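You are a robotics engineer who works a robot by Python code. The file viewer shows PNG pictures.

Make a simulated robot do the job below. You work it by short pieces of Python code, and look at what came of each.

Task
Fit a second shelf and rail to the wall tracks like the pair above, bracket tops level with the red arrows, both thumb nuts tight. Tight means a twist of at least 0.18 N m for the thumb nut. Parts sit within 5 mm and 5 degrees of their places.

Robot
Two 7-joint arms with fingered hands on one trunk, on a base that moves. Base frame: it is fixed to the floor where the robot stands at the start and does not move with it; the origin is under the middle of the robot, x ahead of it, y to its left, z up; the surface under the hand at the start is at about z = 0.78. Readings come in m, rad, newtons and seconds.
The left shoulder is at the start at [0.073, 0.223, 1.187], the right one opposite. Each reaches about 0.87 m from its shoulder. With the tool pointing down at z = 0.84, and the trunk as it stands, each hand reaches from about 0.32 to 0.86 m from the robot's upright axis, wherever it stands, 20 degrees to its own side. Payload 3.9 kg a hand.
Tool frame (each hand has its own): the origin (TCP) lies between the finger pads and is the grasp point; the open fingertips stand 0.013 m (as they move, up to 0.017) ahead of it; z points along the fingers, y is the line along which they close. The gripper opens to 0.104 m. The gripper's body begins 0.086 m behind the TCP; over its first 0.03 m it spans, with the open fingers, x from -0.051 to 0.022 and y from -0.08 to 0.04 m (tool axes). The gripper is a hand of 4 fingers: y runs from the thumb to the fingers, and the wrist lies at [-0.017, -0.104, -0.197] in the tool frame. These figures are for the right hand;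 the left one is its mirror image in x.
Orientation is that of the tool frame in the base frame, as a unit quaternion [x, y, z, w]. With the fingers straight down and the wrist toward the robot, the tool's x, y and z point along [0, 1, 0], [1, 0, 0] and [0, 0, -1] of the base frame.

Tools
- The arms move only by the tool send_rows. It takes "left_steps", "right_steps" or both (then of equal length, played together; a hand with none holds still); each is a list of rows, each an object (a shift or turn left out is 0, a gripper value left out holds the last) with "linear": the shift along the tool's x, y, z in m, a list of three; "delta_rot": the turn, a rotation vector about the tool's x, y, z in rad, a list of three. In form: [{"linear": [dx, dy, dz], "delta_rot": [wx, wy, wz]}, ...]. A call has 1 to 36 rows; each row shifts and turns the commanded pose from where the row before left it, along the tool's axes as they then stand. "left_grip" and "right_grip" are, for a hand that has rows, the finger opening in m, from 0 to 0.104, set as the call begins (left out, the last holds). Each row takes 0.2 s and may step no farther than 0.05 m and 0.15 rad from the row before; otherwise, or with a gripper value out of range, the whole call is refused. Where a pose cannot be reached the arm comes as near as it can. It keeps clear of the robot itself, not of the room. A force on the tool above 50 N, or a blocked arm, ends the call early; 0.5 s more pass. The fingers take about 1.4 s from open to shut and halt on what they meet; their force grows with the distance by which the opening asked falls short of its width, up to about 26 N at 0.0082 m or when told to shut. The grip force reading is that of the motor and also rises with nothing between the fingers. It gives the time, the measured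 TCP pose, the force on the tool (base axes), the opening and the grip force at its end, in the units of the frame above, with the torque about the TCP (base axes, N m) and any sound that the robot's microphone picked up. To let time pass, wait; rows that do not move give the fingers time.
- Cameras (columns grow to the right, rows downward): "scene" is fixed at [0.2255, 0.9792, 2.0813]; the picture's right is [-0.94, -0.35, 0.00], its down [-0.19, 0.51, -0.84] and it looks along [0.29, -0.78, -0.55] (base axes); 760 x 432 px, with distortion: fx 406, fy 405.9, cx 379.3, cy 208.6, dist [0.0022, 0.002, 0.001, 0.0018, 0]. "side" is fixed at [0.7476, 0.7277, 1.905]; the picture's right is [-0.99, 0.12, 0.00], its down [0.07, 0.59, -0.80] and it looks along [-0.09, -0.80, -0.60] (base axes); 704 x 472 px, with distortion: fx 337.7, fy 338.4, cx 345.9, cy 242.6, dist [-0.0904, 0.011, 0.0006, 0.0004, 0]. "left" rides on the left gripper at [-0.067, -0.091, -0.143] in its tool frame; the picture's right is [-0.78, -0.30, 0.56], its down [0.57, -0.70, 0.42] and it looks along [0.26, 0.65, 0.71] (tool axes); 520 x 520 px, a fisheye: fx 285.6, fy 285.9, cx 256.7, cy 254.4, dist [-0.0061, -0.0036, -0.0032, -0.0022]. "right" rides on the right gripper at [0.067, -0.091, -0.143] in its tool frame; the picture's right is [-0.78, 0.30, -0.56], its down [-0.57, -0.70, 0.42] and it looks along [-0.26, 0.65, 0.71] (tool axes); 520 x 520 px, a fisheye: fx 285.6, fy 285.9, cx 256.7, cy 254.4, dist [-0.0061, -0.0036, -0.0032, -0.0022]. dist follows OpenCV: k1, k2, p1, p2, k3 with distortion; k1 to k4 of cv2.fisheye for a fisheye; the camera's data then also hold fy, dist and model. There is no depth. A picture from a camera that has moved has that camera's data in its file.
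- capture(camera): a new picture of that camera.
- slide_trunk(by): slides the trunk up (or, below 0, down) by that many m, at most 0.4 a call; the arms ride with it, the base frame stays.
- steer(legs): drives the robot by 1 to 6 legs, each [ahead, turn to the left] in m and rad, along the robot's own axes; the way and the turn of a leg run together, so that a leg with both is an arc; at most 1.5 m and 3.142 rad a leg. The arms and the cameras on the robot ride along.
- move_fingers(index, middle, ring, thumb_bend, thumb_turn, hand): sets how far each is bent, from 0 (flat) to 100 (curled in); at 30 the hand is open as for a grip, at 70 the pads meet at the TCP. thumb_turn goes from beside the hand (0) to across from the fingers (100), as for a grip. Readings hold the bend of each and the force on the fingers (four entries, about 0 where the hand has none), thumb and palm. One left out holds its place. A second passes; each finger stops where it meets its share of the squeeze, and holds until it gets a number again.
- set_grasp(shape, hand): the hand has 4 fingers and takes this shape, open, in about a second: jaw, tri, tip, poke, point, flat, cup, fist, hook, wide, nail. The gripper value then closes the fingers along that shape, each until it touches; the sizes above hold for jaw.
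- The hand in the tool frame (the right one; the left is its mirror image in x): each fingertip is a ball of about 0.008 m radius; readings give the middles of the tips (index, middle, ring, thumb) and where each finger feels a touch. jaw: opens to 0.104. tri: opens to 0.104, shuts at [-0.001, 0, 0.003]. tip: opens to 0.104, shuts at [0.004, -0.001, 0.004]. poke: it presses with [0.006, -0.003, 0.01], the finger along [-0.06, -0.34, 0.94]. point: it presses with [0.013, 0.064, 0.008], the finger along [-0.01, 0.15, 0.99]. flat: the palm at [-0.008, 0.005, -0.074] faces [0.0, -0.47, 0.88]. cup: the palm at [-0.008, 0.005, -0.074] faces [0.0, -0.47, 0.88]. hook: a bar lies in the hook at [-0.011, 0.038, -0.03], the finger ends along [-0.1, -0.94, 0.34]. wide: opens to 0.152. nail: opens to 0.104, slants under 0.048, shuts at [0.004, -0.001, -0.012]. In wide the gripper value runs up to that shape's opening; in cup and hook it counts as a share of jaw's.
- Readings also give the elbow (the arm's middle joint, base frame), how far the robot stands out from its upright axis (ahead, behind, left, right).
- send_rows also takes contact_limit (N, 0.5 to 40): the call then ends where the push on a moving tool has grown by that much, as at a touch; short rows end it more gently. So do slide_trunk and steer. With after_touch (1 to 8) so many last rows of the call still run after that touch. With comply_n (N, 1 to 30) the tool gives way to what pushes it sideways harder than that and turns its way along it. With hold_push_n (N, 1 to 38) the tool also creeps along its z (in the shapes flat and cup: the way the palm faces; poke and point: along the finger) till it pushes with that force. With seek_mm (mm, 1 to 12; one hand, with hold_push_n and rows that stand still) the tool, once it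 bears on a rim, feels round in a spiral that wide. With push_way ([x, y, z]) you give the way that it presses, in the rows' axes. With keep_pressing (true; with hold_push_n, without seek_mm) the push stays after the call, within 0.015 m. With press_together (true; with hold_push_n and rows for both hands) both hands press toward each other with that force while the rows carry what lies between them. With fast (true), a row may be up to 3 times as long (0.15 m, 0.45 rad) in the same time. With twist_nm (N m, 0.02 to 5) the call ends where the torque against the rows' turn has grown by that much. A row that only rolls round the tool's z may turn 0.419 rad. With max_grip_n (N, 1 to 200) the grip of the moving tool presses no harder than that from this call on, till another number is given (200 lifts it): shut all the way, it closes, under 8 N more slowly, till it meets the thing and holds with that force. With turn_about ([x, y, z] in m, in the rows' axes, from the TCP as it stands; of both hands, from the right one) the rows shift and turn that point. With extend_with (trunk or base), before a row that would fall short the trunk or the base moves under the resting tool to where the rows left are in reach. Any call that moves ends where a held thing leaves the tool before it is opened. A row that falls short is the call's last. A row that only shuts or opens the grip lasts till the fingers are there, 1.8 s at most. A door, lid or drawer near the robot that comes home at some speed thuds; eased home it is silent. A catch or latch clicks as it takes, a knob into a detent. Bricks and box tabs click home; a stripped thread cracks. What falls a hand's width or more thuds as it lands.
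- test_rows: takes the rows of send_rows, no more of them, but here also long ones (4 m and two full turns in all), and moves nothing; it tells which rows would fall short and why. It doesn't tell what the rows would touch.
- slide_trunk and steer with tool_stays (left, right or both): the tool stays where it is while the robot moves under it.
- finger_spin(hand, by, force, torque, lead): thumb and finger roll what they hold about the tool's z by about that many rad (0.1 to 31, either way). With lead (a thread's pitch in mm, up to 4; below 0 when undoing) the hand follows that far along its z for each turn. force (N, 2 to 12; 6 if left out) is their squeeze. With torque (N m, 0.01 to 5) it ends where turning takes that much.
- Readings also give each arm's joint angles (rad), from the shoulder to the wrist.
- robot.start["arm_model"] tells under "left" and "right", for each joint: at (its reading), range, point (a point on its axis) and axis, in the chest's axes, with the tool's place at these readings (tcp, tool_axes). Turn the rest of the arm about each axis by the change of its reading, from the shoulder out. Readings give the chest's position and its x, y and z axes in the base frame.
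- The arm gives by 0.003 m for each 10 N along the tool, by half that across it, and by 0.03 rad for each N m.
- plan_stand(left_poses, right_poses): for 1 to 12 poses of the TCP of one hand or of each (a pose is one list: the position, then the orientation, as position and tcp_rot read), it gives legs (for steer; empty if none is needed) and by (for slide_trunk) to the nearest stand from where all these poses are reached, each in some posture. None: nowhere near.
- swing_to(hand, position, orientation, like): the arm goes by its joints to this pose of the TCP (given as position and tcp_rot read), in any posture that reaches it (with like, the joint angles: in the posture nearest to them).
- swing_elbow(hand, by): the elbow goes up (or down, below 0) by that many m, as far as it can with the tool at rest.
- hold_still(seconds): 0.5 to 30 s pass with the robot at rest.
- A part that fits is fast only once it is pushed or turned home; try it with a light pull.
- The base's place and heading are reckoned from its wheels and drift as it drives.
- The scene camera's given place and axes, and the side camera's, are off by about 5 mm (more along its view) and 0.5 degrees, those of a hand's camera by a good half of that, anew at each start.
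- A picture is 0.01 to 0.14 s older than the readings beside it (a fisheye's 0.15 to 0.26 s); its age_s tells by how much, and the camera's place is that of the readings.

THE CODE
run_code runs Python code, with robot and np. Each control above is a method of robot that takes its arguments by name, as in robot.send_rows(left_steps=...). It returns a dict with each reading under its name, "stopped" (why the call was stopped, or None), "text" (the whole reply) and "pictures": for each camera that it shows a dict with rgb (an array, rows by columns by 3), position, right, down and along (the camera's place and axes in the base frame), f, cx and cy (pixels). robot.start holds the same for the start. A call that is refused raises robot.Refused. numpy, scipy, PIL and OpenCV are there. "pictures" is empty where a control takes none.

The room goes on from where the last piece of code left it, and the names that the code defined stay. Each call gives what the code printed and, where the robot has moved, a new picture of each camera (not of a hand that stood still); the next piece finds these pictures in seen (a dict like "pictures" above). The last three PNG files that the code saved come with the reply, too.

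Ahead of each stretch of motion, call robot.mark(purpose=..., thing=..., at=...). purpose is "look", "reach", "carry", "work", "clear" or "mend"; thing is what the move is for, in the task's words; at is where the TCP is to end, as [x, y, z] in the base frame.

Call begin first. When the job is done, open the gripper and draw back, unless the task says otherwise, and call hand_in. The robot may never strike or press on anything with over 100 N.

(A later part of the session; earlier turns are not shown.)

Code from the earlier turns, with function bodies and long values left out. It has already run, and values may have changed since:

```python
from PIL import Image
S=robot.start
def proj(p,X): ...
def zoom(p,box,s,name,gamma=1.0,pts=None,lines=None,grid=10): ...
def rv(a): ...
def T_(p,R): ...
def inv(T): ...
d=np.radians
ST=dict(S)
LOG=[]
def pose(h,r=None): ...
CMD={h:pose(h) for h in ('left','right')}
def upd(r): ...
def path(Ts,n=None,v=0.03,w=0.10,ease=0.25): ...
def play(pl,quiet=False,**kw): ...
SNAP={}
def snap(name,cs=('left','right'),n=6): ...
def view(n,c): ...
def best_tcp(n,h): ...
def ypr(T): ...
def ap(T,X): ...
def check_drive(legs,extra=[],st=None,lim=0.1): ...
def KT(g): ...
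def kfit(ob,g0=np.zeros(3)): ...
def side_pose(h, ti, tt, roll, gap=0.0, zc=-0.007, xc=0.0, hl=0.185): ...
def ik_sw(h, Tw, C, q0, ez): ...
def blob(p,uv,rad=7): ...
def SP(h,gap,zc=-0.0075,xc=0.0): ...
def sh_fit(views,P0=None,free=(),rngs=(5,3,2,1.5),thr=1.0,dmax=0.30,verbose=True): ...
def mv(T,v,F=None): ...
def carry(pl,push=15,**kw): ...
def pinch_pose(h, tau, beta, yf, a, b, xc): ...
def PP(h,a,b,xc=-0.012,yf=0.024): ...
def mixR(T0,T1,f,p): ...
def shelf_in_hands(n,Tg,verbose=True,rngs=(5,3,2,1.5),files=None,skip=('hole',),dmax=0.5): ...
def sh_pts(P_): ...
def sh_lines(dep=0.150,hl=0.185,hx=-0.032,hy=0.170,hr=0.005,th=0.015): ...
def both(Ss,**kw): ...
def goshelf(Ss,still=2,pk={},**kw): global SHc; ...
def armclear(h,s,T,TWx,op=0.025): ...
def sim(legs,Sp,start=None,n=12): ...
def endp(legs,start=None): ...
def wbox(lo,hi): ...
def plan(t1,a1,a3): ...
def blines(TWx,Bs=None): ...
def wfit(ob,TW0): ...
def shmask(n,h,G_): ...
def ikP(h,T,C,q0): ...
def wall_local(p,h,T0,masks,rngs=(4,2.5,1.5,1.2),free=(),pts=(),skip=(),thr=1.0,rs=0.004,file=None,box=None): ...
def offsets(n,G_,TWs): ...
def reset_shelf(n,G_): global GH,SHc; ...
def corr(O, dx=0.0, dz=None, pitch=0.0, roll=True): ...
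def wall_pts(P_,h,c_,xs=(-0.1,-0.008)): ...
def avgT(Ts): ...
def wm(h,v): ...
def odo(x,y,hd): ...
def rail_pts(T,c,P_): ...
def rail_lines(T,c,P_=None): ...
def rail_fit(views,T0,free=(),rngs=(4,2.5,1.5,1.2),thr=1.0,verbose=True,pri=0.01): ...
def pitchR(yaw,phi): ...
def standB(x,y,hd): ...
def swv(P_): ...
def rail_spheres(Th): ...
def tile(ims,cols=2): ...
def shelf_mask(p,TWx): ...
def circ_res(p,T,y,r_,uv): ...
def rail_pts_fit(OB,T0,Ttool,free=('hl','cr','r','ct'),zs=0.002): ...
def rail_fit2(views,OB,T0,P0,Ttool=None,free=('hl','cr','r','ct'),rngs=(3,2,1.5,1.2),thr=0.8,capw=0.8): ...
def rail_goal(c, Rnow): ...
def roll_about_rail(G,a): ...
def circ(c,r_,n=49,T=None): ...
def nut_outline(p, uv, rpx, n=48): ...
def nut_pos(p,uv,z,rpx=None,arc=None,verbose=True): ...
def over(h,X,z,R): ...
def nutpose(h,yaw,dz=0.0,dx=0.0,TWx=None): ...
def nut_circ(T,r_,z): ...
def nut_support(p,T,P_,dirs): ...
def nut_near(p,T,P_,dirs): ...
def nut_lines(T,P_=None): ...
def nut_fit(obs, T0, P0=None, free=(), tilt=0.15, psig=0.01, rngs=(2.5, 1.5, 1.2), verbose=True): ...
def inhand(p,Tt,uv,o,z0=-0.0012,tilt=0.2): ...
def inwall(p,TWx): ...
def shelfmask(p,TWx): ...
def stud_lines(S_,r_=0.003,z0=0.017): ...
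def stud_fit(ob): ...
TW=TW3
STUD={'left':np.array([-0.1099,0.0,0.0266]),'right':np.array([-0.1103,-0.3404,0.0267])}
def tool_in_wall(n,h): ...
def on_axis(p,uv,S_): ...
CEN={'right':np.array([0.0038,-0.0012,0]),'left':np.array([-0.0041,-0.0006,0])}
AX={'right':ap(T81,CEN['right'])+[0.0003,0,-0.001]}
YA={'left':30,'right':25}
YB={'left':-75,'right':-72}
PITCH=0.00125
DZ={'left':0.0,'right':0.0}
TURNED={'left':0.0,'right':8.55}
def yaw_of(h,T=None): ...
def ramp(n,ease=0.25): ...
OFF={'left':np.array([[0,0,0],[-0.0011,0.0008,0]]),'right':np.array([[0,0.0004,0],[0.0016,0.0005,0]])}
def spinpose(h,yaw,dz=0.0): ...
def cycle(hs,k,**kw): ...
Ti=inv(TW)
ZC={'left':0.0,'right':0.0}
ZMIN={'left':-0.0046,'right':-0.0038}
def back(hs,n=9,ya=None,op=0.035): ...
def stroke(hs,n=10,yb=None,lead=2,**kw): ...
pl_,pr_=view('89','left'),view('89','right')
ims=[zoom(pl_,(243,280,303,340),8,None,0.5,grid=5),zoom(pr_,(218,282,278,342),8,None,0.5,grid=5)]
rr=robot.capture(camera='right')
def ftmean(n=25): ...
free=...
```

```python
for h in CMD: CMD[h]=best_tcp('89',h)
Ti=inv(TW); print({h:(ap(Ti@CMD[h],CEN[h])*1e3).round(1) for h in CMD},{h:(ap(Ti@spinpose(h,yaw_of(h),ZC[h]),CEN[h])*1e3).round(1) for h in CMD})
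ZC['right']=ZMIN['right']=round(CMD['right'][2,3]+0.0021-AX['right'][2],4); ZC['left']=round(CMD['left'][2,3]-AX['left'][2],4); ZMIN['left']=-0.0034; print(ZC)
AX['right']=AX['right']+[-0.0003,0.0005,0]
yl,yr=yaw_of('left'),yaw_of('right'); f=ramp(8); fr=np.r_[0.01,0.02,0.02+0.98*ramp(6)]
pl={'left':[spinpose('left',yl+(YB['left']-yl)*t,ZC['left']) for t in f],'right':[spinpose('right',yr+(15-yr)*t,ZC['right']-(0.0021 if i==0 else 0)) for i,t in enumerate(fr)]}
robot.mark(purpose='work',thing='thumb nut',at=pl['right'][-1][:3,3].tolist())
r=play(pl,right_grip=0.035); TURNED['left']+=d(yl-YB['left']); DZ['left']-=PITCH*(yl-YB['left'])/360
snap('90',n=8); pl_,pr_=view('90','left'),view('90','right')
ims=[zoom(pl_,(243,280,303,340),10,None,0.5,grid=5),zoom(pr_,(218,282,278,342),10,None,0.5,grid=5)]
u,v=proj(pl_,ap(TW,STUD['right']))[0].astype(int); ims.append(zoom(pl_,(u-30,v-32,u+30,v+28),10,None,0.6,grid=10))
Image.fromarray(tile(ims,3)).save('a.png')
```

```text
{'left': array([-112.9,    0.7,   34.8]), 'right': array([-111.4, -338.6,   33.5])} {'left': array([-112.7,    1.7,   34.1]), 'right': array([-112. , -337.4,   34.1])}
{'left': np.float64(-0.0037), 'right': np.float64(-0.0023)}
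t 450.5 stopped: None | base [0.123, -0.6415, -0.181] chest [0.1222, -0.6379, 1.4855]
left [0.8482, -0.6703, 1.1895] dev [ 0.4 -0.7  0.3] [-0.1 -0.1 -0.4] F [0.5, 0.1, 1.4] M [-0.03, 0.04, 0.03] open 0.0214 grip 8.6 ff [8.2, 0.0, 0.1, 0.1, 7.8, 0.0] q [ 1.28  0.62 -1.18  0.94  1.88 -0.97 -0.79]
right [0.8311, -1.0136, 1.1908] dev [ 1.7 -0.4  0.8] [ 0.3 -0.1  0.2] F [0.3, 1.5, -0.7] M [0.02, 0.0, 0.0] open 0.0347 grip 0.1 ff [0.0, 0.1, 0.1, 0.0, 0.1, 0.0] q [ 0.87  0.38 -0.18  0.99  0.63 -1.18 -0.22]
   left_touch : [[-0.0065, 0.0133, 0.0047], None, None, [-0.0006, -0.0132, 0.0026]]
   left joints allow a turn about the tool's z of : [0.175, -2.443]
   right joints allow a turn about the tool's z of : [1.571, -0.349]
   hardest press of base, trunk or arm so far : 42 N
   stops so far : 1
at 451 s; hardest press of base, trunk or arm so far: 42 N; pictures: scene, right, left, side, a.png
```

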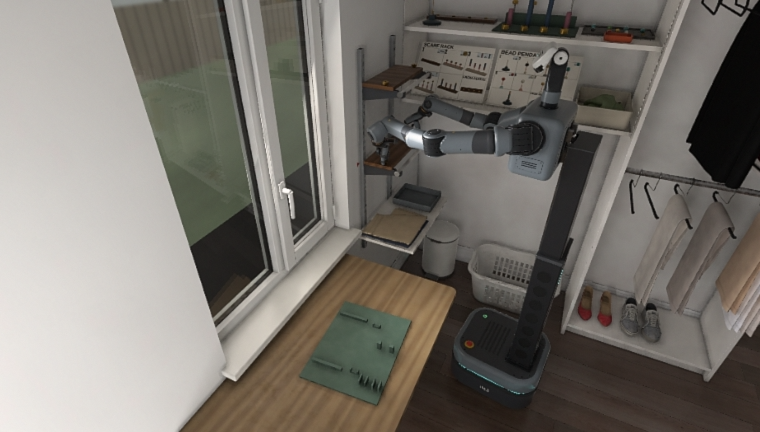

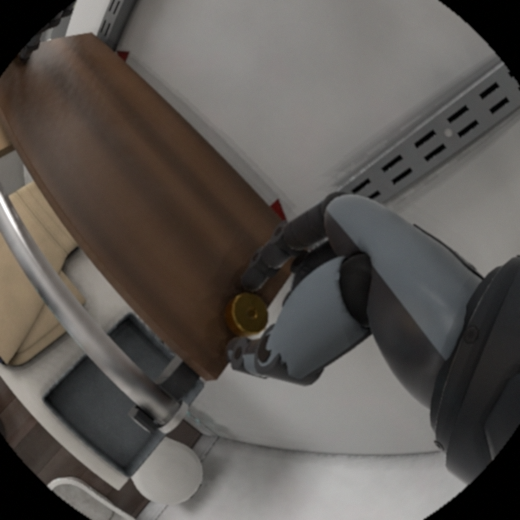

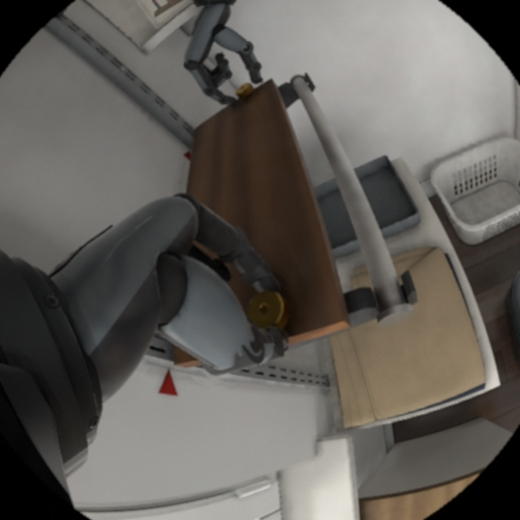

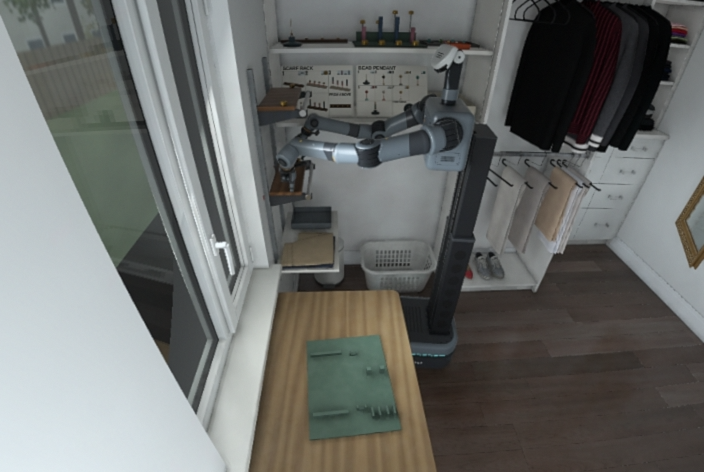

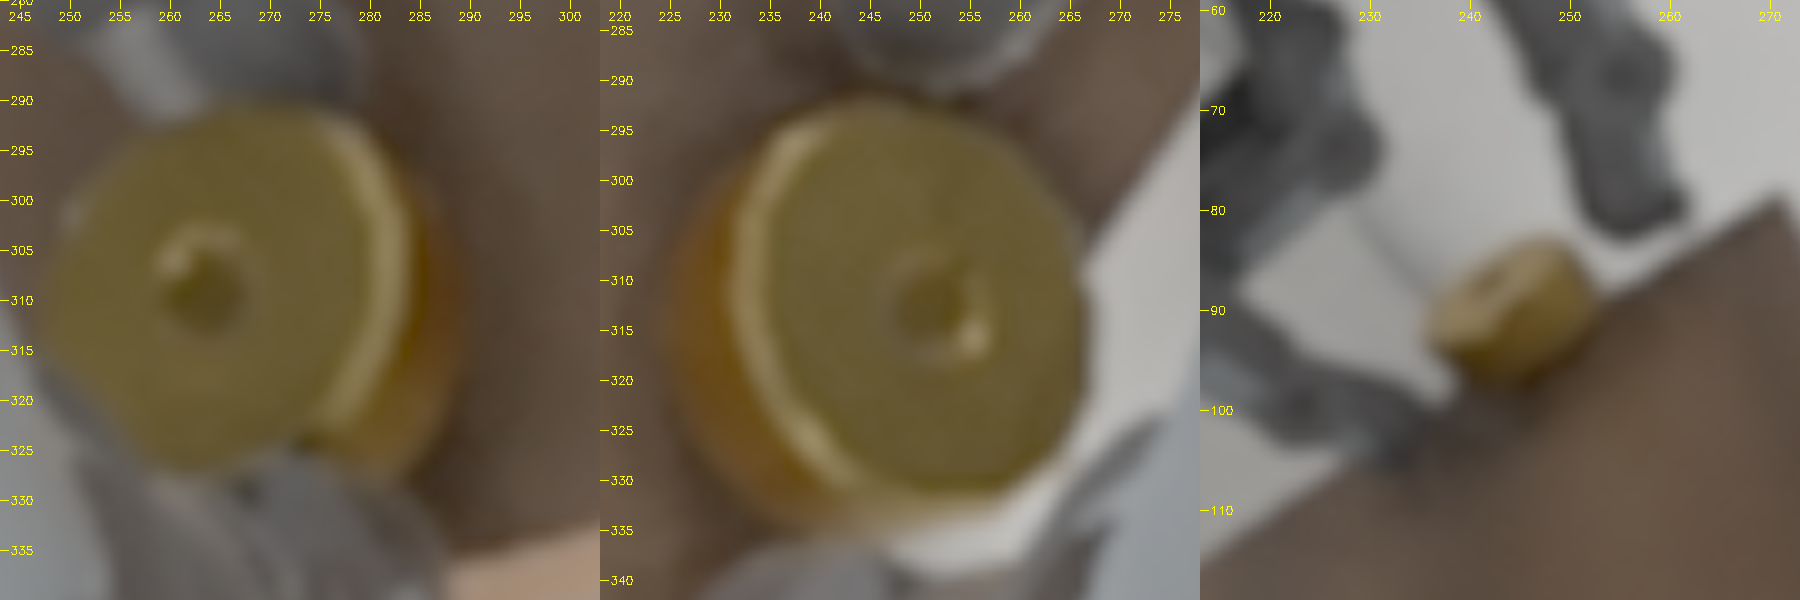

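```python
def Maxis(r,h):
    T=pose(h,r); F=np.array(r.get(h+'_mean force') or r[h+'_wrist_force']); return r[h+'_ft_torque'][2]+np.cross(-T[:3,:3]@CEN[h],F)[2]
def tighten(h,tw,n=30,step=0.035):
    y0=yaw_of(h,pose(h)); r=upd(robot.send_rows(**{h+'_steps':[{'linear':[0,0,0],'delta_rot':[0,0,step]}]*n},turn_about=CEN[h].tolist(),twist_nm=tw)); CMD[h]=pose(h,r)
    print(r['clock'],r['stopped'],'| turned',round(y0-yaw_of(h),1),'F',r[h+'_wrist_force'],'M',r[h+'_ft_torque'],'Maxis',round(Maxis(r,h),3),'ff',r[h+'_finger forces'],'grip',r[h+'_gripper_force'],'open',r[h+'_opening'],r.get(h+'_touch'),r[h+'_fingertips'][::3],{k:r[k] for k in r if k not in S and 'joints allow' not in k and 'touch' not in k and 'mean' not in k and 'so far' not in k and 'stopped' not in k}); return r
robot.mark(purpose='work',thing='thumb nut',at=CMD['right'][:3,3].tolist())
r=play({'right':[CMD['right']]},right_grip=0.0,max_grip_n=17); print(r.get('right_touch'))
if min(r['right_finger forces'][0],r['right_finger forces'][4])>9:
    r=tighten('right',0.24)
snap('91',('right',),n=8); a=zoom(view('91','right'),(208,272,288,352),9,'a.png',0.5,grid=5)
```

```text
t 451.8 stopped: None | base [0.123, -0.6415, -0.181] chest [0.1224, -0.6377, 1.4854]
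right [0.8312, -1.012, 1.1903] dev [1.8 1.2 0.3] [ 0.3 -0.1  0.3] F [0.8, 2.3, -0.5] M [0.0, -0.02, -0.09] open 0.0219 grip 17.3 ff [15.9, 0.1, 0.1, 0.0, 15.3, 0.0] q [ 0.87  0.38 -0.18  1.    0.63 -1.18 -0.21]
   left_mean force : [0.54, -0.05, 0.9]
   left_touch : [[-0.0078, 0.0129, 0.0049], None, None, [-0.0016, -0.0138, 0.0024]]
   right_mean force : [0.51, 0.55, -0.01]
   right_touch : [[0.0068, 0.0131, 0.0036], None, None, [-0.0009, -0.0137, 0.0036]]
   right joints allow a turn about the tool's z of : [1.571, -0.349]
   hardest press of base, trunk or arm so far : 42 N
   stops so far : 1
[[0.0068, 0.0131, 0.0036], None, None, [-0.0009, -0.0137, 0.0036]]
458.5 stopped in row 20 (right hand): the torque grew by the amount asked; the commanded pose is now the measured one | turned 34.3 F [1.7, 0.6, 0.0] M [-0.02, 0.0, 0.24] Maxis 0.247 ff [19.9, 0.0, 0.0, 0.0, 18.3, 0.0] grip 17.1 open 0.0208 [[0.0072, 0.0125, 0.0033], None, None, [0.0024, -0.0137, 0.001]] [[0.0076, 0.0165, 0.0039], [-0.0001, -0.0194, 0.0024]] {}
at 459 s; hardest press of base, trunk or arm so far: 42 N; pictures: scene, right, side, a.png
```

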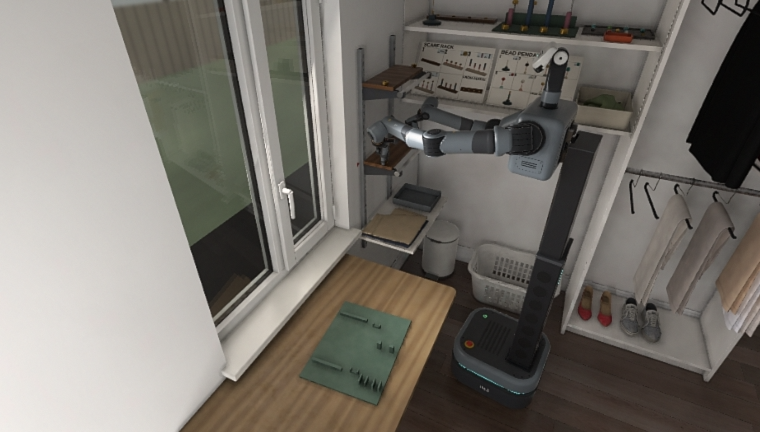

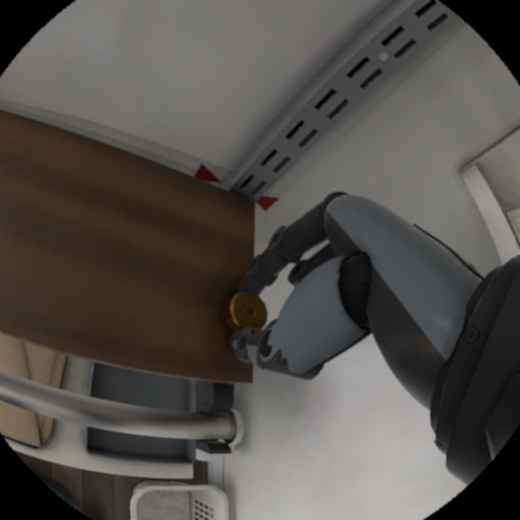

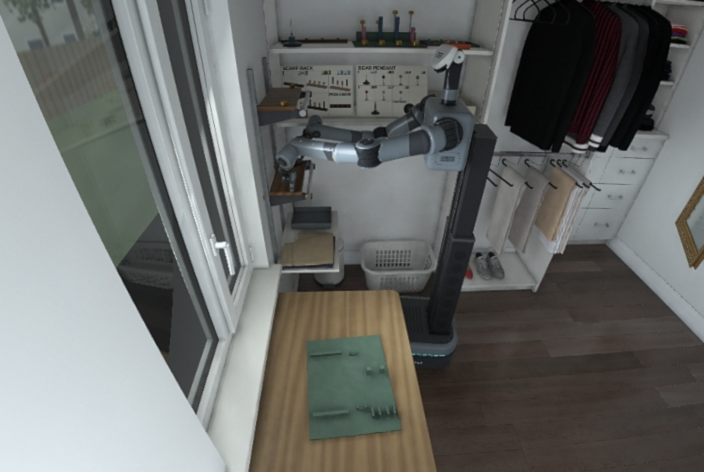

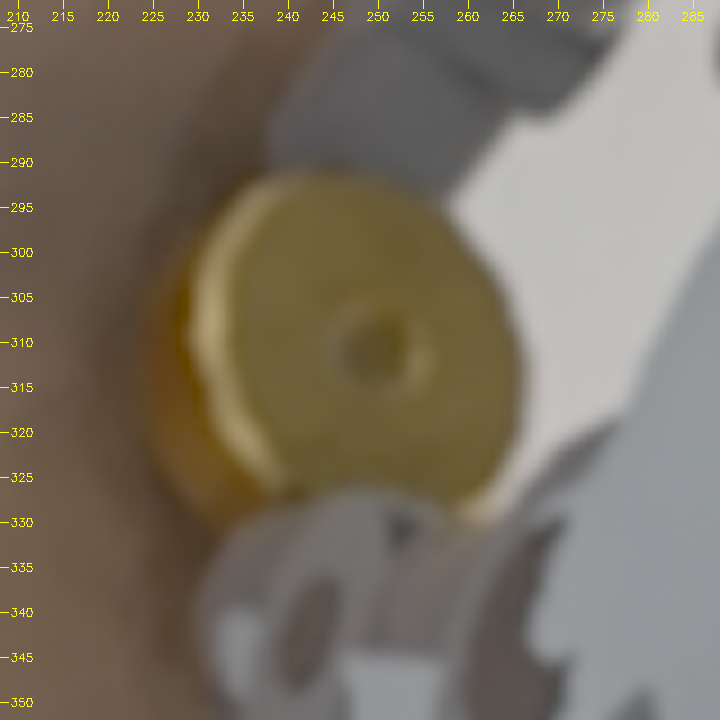

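```python
r=tighten('right',0.07,n=5,step=0.03)
```

```text
460.6 None | turned 8.7 F [1.3, 1.6, 0.6] M [-0.01, -0.04, 0.24] Maxis 0.244 ff [20.0, 0.0, 0.0, 0.0, 18.9, 0.2] grip 16.7 open 0.0207 [[0.0067, 0.0135, 0.0035], None, None, [0.0011, -0.014, 0.0025]] [[0.0076, 0.0165, 0.0039], [-0.0005, -0.0188, 0.0029]] {}
at 461 s; hardest press of base, trunk or arm so far: 42 N; pictures: scene, right, side
```

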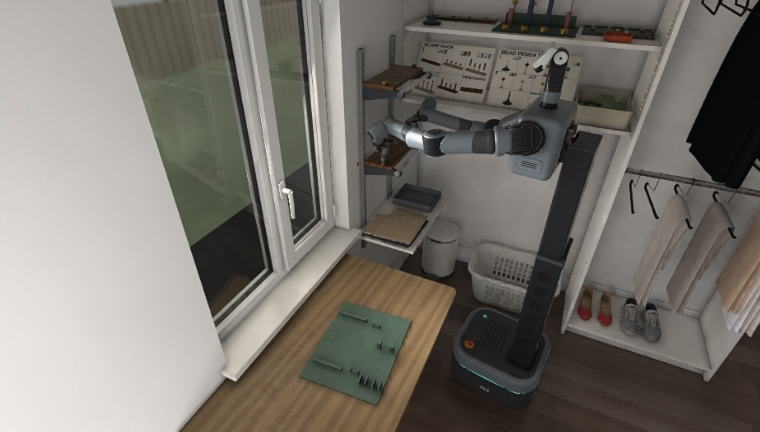

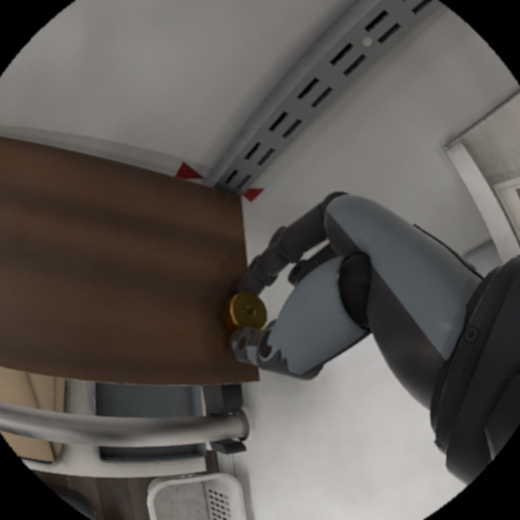

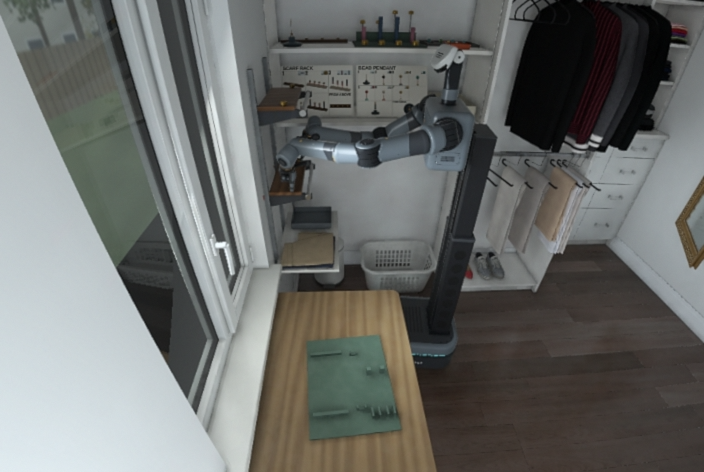

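```python
ZMIN['left']=-0.0028
robot.mark(purpose='work',thing='thumb nut',at=spinpose('left',YB['left'],-0.0028)[:3,3].tolist())
for i in range(4):
    r=back(['left'])
    if r['stopped']: break
    r=stroke(['left'],twist_nm=0.1,max_grip_n=10,left_grip=0.0); print('     right holds',r['right_ft_torque'][2],r['right_finger forces'][0],r['right_finger forces'][4])
    if r['stopped'] or r['left_ft_torque'][2]>0.09 or np.linalg.norm(r['left_wrist_force'])>8: break
snap('92',n=8); pl_,pr_=view('92','left'),view('92','right')
ims=[zoom(pl_,(243,280,303,340),8,None,0.5,grid=5),zoom(pr_,(218,282,278,342),8,None,0.5,grid=5)]
Image.fromarray(tile(ims,2)).save('a.png'); print({h:((inv(TW)@best_tcp('92',h))[:3,3].round(4),round(yaw_of(h),1)) for h in DZ})
```

```text
back t 463.1 None {'left': (0.0335, 0.1, np.float64(35.7))} [-0.55 -0.29  0.16]
  left turned 104 total 4.08 turns F [-2.5, 0.1, 0.2] Mz 0.01 ff 9.2 9.3 open 0.0219 touch [[-5.9, 12.5, 3.9], [1.6, -14.8, 1.5]] el [-0.44  0.25  0.3 ]
  t 466.4 None {}
     right holds 0.16 19.6 17.1
back t 469.0 None {'left': (0.0373, 0.1, np.float64(36.1))} [-0.55 -0.29  0.16]
  left turned 96 total 4.34 turns F [-3.6, -0.3, 0.0] Mz 0.08 ff 7.9 8.4 open 0.0242 touch [[-6.6, 11.4, 3.9], [1.5, -12.6, 2.2]] el [-0.44  0.28  0.3 ]
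  t 472.6 stopped in row 12 (left hand): the torque grew by the amount asked; the commanded pose is now the measured one {'stopped in row 12 (left hand)': 'the torque grew by the amount asked; the commanded pose is now the measured one'}
     right holds 0.11 18.3 17.7
{'left': (array([-0.1132,  0.0032,  0.0357]), np.float64(-65.9)), 'right': (array([-0.1124, -0.3422,  0.036 ]), np.float64(-28.3))}
at 473 s; hardest press of base, trunk or arm so far: 42 N; pictures: scene, left, side, a.png
```

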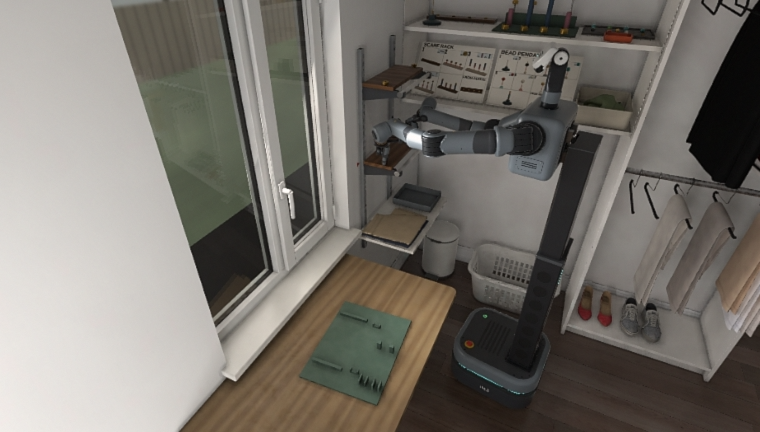

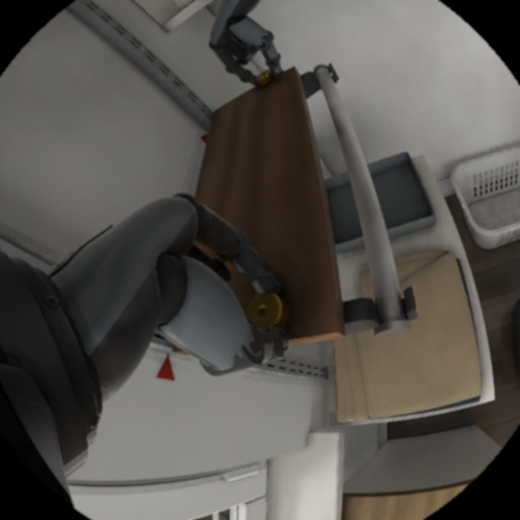

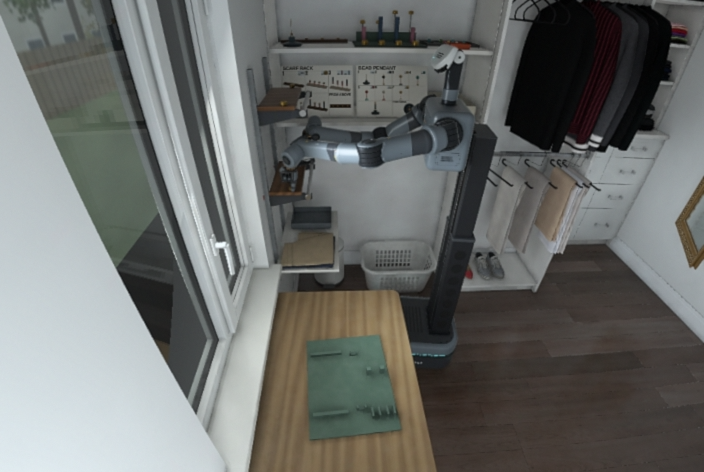

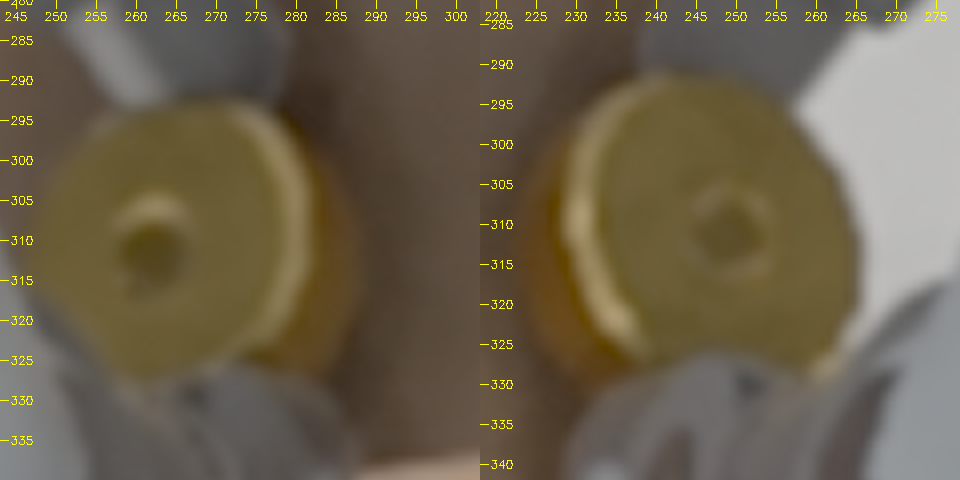

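```python
CMD['left']=best_tcp('92','left'); ZC['left']=round(CMD['left'][2,3]-AX['left'][2],4); ZMIN['left']=ZC['left']; print(ZC)
robot.mark(purpose='work',thing='thumb nut',at=spinpose('left',25,ZC['left'])[:3,3].tolist())
r=back(['left'],ya={'left':25})
r=play({'left':[CMD['left']]},left_grip=0.0,max_grip_n=17); print(r.get('left_touch'))
if min(r['left_finger forces'][0],r['left_finger forces'][4])>9 and np.linalg.norm(r['left_wrist_force'])<7:
    r=tighten('left',0.27,n=36,step=0.045)
snap('93',n=8); pl_,pr_=view('93','left'),view('93','right')
ims=[zoom(pl_,(243,280,303,340),8,None,0.5,grid=5),zoom(pr_,(218,282,278,342),8,None,0.5,grid=5)]
Image.fromarray(tile(ims,2)).save('a.png'); print('right',r['right_ft_torque'],r['right_wrist_force'],r['right_finger forces'],r.get('right_touch'))
```

```text
{'left': np.float64(-0.0028), 'right': np.float64(-0.0023)}
back t 475.3 None {'left': (0.036, 0.1, np.float64(35.1))} [-0.55 -0.29  0.16]
t 476.4 stopped: None | base [0.123, -0.6415, -0.181] chest [0.1223, -0.6376, 1.483]
left [0.8439, -0.6686, 1.1891] dev [ 0.2 -0.7 -1. ] [ 0.   0.3 -0.2] F [-0.3, -0.3, -0.1] M [0.01, 0.0, 0.04] open 0.025 grip 17.1 ff [10.4, 0.0, 0.0, 0.1, 10.6, 0.0] q [ 1.36  0.6  -1.54  1.31  0.88 -1.3   1.75]
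   left_mean force : [0.24, 0.12, 0.03]
   left_touch : [[-0.0069, 0.0116, 0.0029], None, None, [-0.0009, -0.0146, 0.0024]]
   right_mean force : [-0.55, 0.33, 0.47]
   right_touch : [[0.0069, 0.0125, 0.0045], None, None, [0.0012, -0.0142, 0.0034]]
   left joints allow a turn about the tool's z of : [1.92, -0.698]
   hardest press of base, trunk or arm so far : 42 N
   stops so far : 1
[[-0.0069, 0.0116, 0.0029], None, None, [-0.0009, -0.0146, 0.0024]]
481.6 stopped in row 11 (left hand): the torque grew by the amount asked; the commanded pose is now the measured one | turned 25.0 F [-0.7, -0.7, 0.2] M [0.02, -0.06, 0.22] Maxis 0.222 ff [15.6, 0.1, 0.0, 0.1, 16.0, 0.1] grip 17.2 open 0.0221 [[-0.0084, 0.0122, 0.004], None, None, [0.0007, -0.0143, 0.0036]] [[-0.0074, 0.0167, 0.0041], [0.0006, -0.0196, 0.0033]] {}
right [0.0, -0.01, 0.13] [0.6, 0.7, 0.3] [17.8, 0.0, 0.0, 0.1, 17.7, 0.0] [[0.0068, 0.013, 0.0036], None, None, [0.0011, -0.0139, 0.0034]]
at 482 s; hardest press of base, trunk or arm so far: 42 N; pictures: scene, left, side, a.png
```

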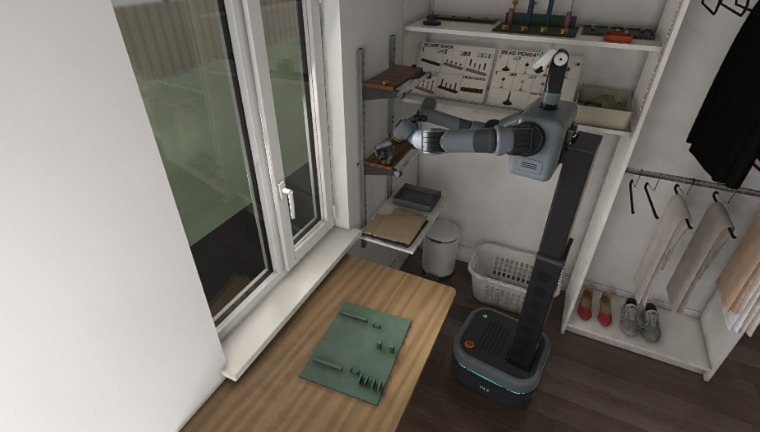

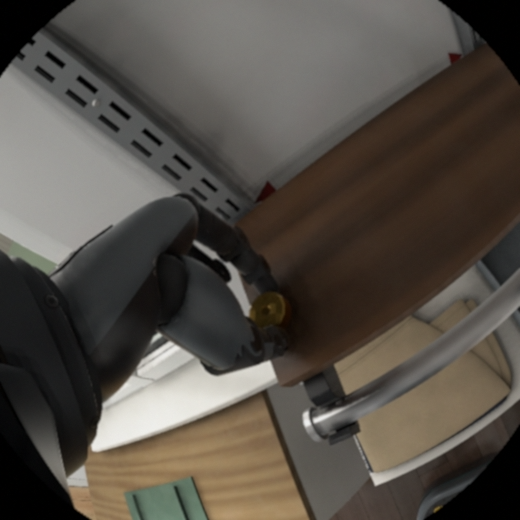

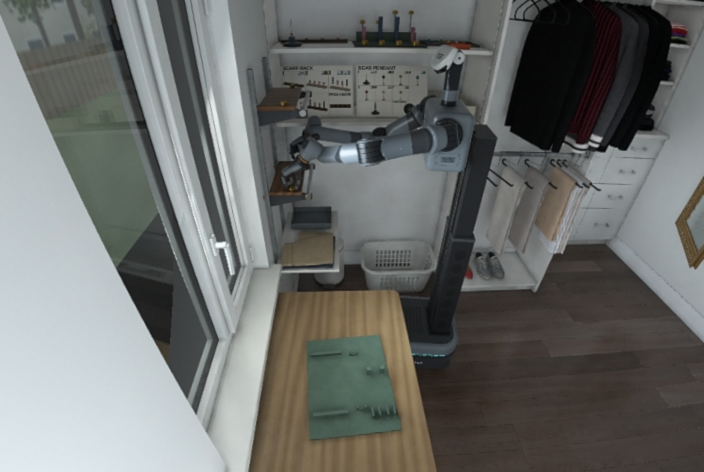

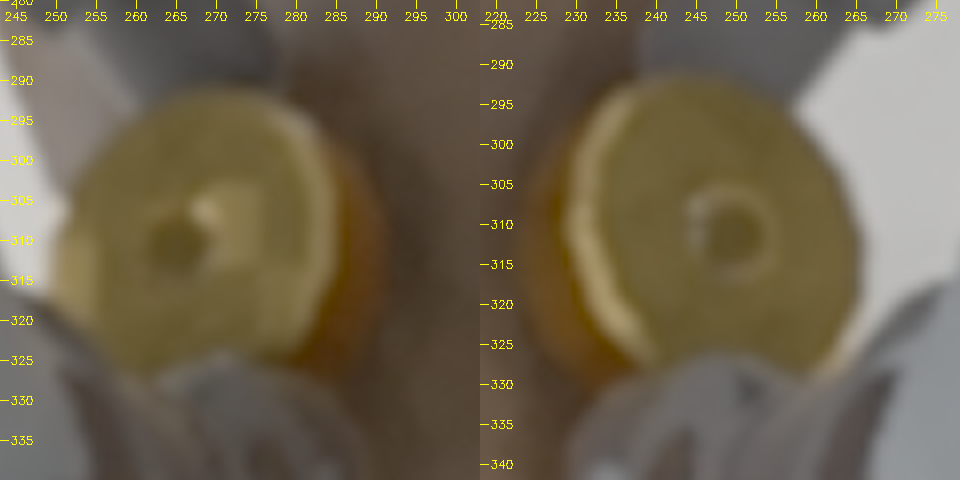

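```python
robot.mark(purpose='work',thing='thumb nut',at=CMD['left'][:3,3].tolist())
r=tighten('left',0.11,n=9,step=0.04)
robot.mark(purpose='work',thing='thumb nut',at=CMD['right'][:3,3].tolist())
r=tighten('right',0.19,n=14,step=0.04); print('left',r['left_ft_torque'])
```

```text
483.7 None | turned 21.0 F [-7.7, -3.9, 0.6] M [-0.03, 0.03, 0.2] Maxis 0.219 ff [10.6, 0.0, 0.0, 0.0, 18.5, 0.0] grip 16.8 open 0.0219 [[-0.0057, 0.0102, 0.0032], None, None, [0.0013, -0.0149, 0.0017]] [[-0.0082, 0.0148, 0.0023], [-0.0004, -0.0202, 0.0031]] {}
485.9 stopped in row 6 (right hand): the torque grew by the amount asked; the commanded pose is now the measured one | turned 10.0 F [1.8, 0.1, 0.1] M [-0.02, -0.05, 0.25] Maxis 0.256 ff [20.3, 0.0, 0.0, 0.0, 18.8, 0.0] grip 16.6 open 0.0194 [[0.0073, 0.013, 0.0042], None, None, [0.0013, -0.0139, 0.002]] [[0.0076, 0.0165, 0.0039], [-0.0019, -0.0192, 0.0026]] {}
left [0.01, 0.0, 0.15]
at 486 s; hardest press of base, trunk or arm so far: 42 N; pictures: scene, right, left, side
```

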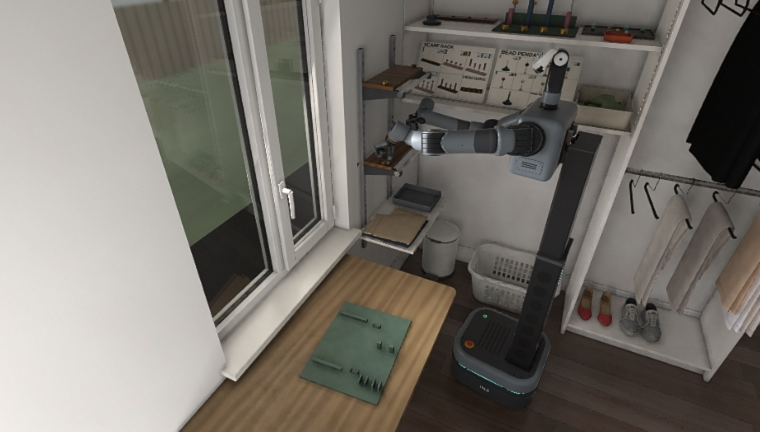

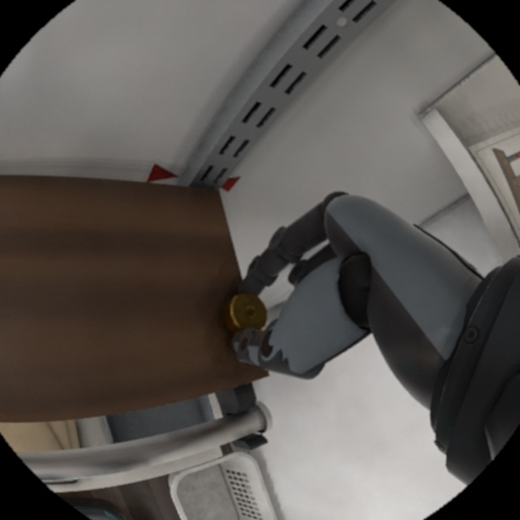

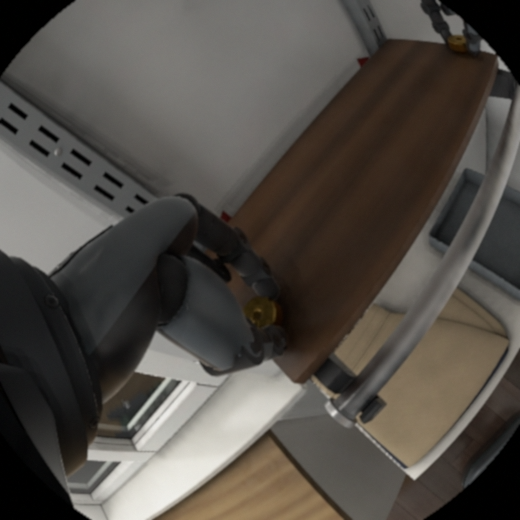

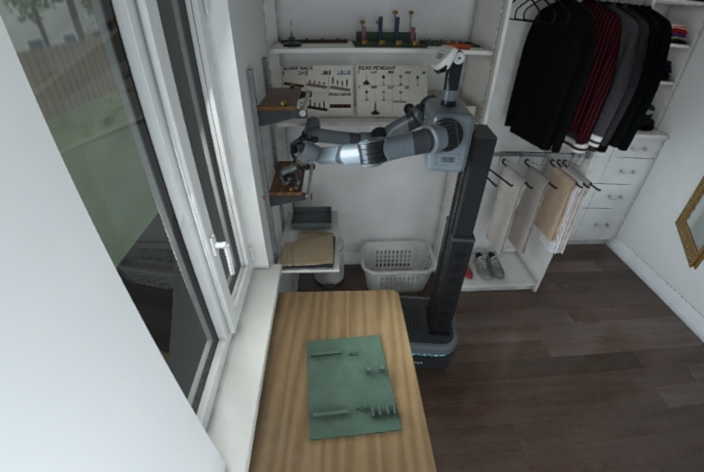

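```python
snap('94',n=8); pl_,pr_=view('94','left'),view('94','right')
ims=[zoom(view('93','left'),(235,272,305,342),10,None,0.5,grid=5),zoom(pl_,(235,272,305,342),10,None,0.5,grid=5)]
Image.fromarray(tile(ims,2)).save('a.png')
for n in('92','93','94'):
    T=Ti@best_tcp(n,'left'); print(n,(ap(T,CEN['left'])*1e3).round(1),ypr(T),SNAP[n]['st']['left_joint angles'],SNAP[n]['st']['chest position'],SNAP[n]['st']['left_wrist_force'])
print(ST['left_finger forces'],ST['left_touch'],ST['left_fingertips'],ST["left joints allow a turn about the tool's z of"])
for L_ in LOG[-5:]: print(L_['clock'],(ap(Ti@pose('left',L_),CEN['left'])*1e3).round(1),L_['left_wrist_force'],L_['left_ft_torque'])
```

```text
92 [-117.2    2.1   35.7] [ 24.19  -0.06 179.88] [1.285, 0.71, -1.286, 1.115, 1.801, -0.827, -0.508] [0.1215, -0.6372, 1.4851] [-3.6, -0.3, 0.0]
93 [-111.2   -0.2   36. ] [  90.25   -0.4  -179.94] [1.346, 0.738, -1.55, 1.426, 0.867, -1.011, 1.401] [0.122, -0.6385, 1.4823] [-0.7, -0.7, 0.2]
94 [-115.3   -5.    34.8] [  69.3     0.23 -179.75] [1.333, 0.798, -1.536, 1.438, 1.002, -0.777, 0.99] [0.1209, -0.6385, 1.4821] [-4.1, -1.3, -1.6]
[10.0, 0.0, 0.1, 0.0, 15.2, 0.1] [[-0.0058, 0.0098, 0.0036], None, None, [0.0031, -0.014, 0.0008]] [[-0.0076, 0.0144, 0.0033], [0.0105, -0.0012, -0.0583], [0.0302, -0.0039, -0.065], [0.001, -0.0196, 0.0019]] [1.047, -1.571]
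475.3 [-112.4    0.9   35.1] [0.9, 0.3, -0.1] [0.01, -0.01, 0.02]
476.4 [-112.1    0.4   34.7] [-0.3, -0.3, -0.1] [0.01, 0.0, 0.04]
481.6 [-111.7   -0.7   35.4] [-0.7, -0.7, 0.2] [0.02, -0.06, 0.22]
483.7 [-114.1   -2.6   36.2] [-7.7, -3.9, 0.6] [-0.03, 0.03, 0.2]
485.9 [-115.3   -5.2   34.4] [-4.1, -1.3, -1.6] [0.01, 0.0, 0.15]
at 486 s; hardest press of base, trunk or arm so far: 42 N; pictures: a.png
```

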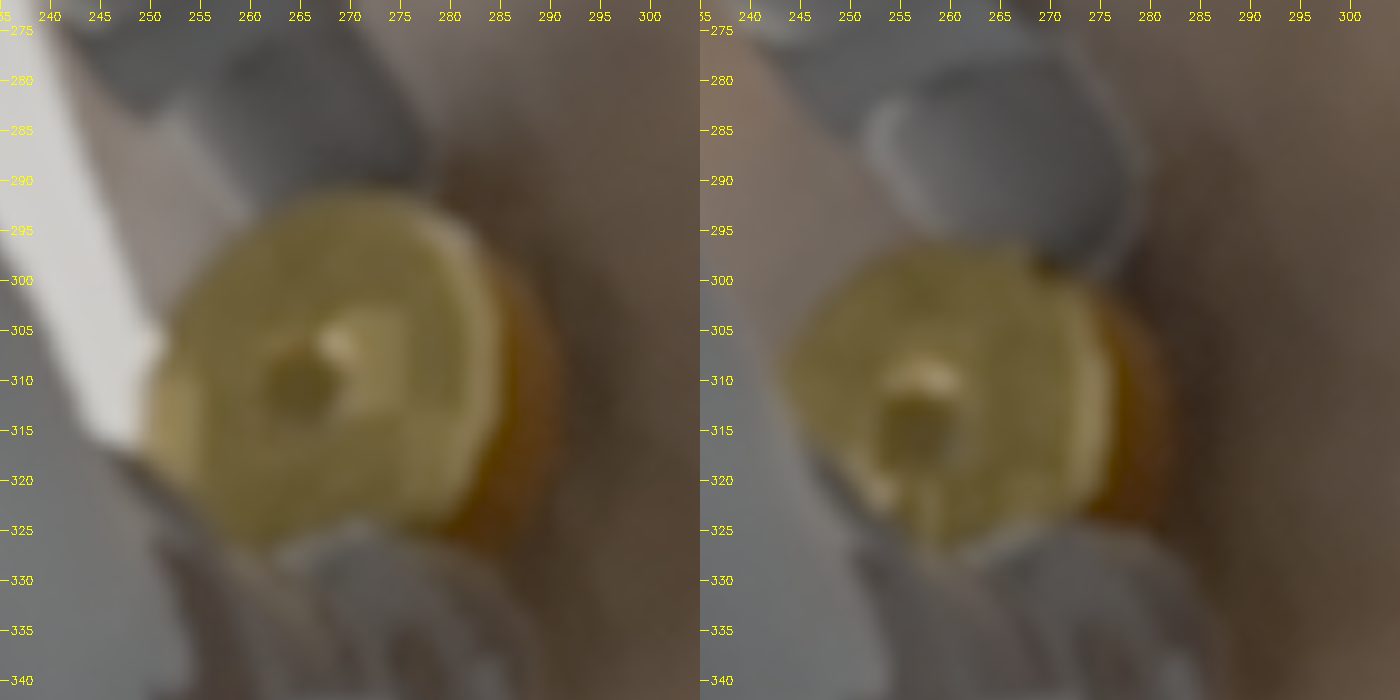

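```python
for h in CMD: CMD[h]=best_tcp('94',h)
yl=yaw_of('left'); Tl0=CMD['left'].copy(); Tl1=spinpose('left',yl+1,ZC['left']); f=ramp(6)
pll=[Tl0@T_([0,0,0],rv([0,0,-0.004])),mixR(Tl0,Tl1,0.5,(Tl0[:3,3]+Tl1[:3,3])/2),Tl1]+[spinpose('left',yl+1+(15-yl-1)*t,ZC['left']) for t in f]
Tr0=CMD['right'].copy(); Tr1=wm('right',[-0.012,0.0,0.034]); Trm=wm('right',[0,0,0.018])
plr=[Tr0@T_([0,0,0],rv([0,0,-0.004])),Tr0@T_([0,0,0],rv([0,0,-0.008]))]+path([Tr0,Trm,Tr1],7)
robot.mark(purpose='clear',thing='thumb nut',at=Tr1[:3,3].tolist())
r=play({'left':pll+[pll[-1]]*2,'right':plr+[plr[-1]]*2},left_grip=0.037,right_grip=0.04); print(ap(Ti,np.array(r['right_elbow'])).round(3),(ap(Ti@pose('left'),CEN['left'])*1e3).round(1))
snap('95',n=8); pl_,pr_=view('95','left'),view('95','right')
ims=[zoom(pl_,(235,272,305,342),10,None,0.5,grid=5),zoom(pr_,(180,280,280,380),7,None,0.5,grid=10)]
Image.fromarray(tile(ims,2)).save('a.png')
```

```text
t 490.0 stopped: None | base [0.123, -0.6415, -0.181] chest [0.1227, -0.6379, 1.4794]
left [0.8472, -0.664, 1.1917] dev [2.9 3.6 1.6] [-0.2 -0.1  0.1] F [0.6, -0.1, 0.0] M [0.03, 0.0, -0.02] open 0.0376 grip 0.0 ff [0.0, 0.0, 0.0, 0.1, 0.0, 0.0] q [ 1.34  0.68 -1.52  1.38  0.84 -1.19  1.61]
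right [0.8167, -1.0121, 1.2254] dev [1.8 2.  1.3] [0.  0.  0.6] F [-0.9, -0.1, -0.7] M [0.0, -0.03, -0.01] open 0.0388 grip 0.0 ff [0.0, 0.0, 0.1, 0.1, 0.0, 0.1] q [ 0.85  0.24 -0.2   1.12 -0.06 -1.44  0.84]
   left_mean force : [-0.02, -0.09, -0.03]
   right_mean force : [-0.14, -0.02, -0.1]
   left joints allow a turn about the tool's z of : [1.745, -0.873]
   right joints allow a turn about the tool's z of : [0.698, -1.571]
   hardest press of base, trunk or arm so far : 42 N
   stops so far : 1
[-0.549 -0.288  0.161] [-109.7    5.    37.3]
at 490 s; hardest press of base, trunk or arm so far: 42 N; pictures: scene, right, left, side, a.png
```

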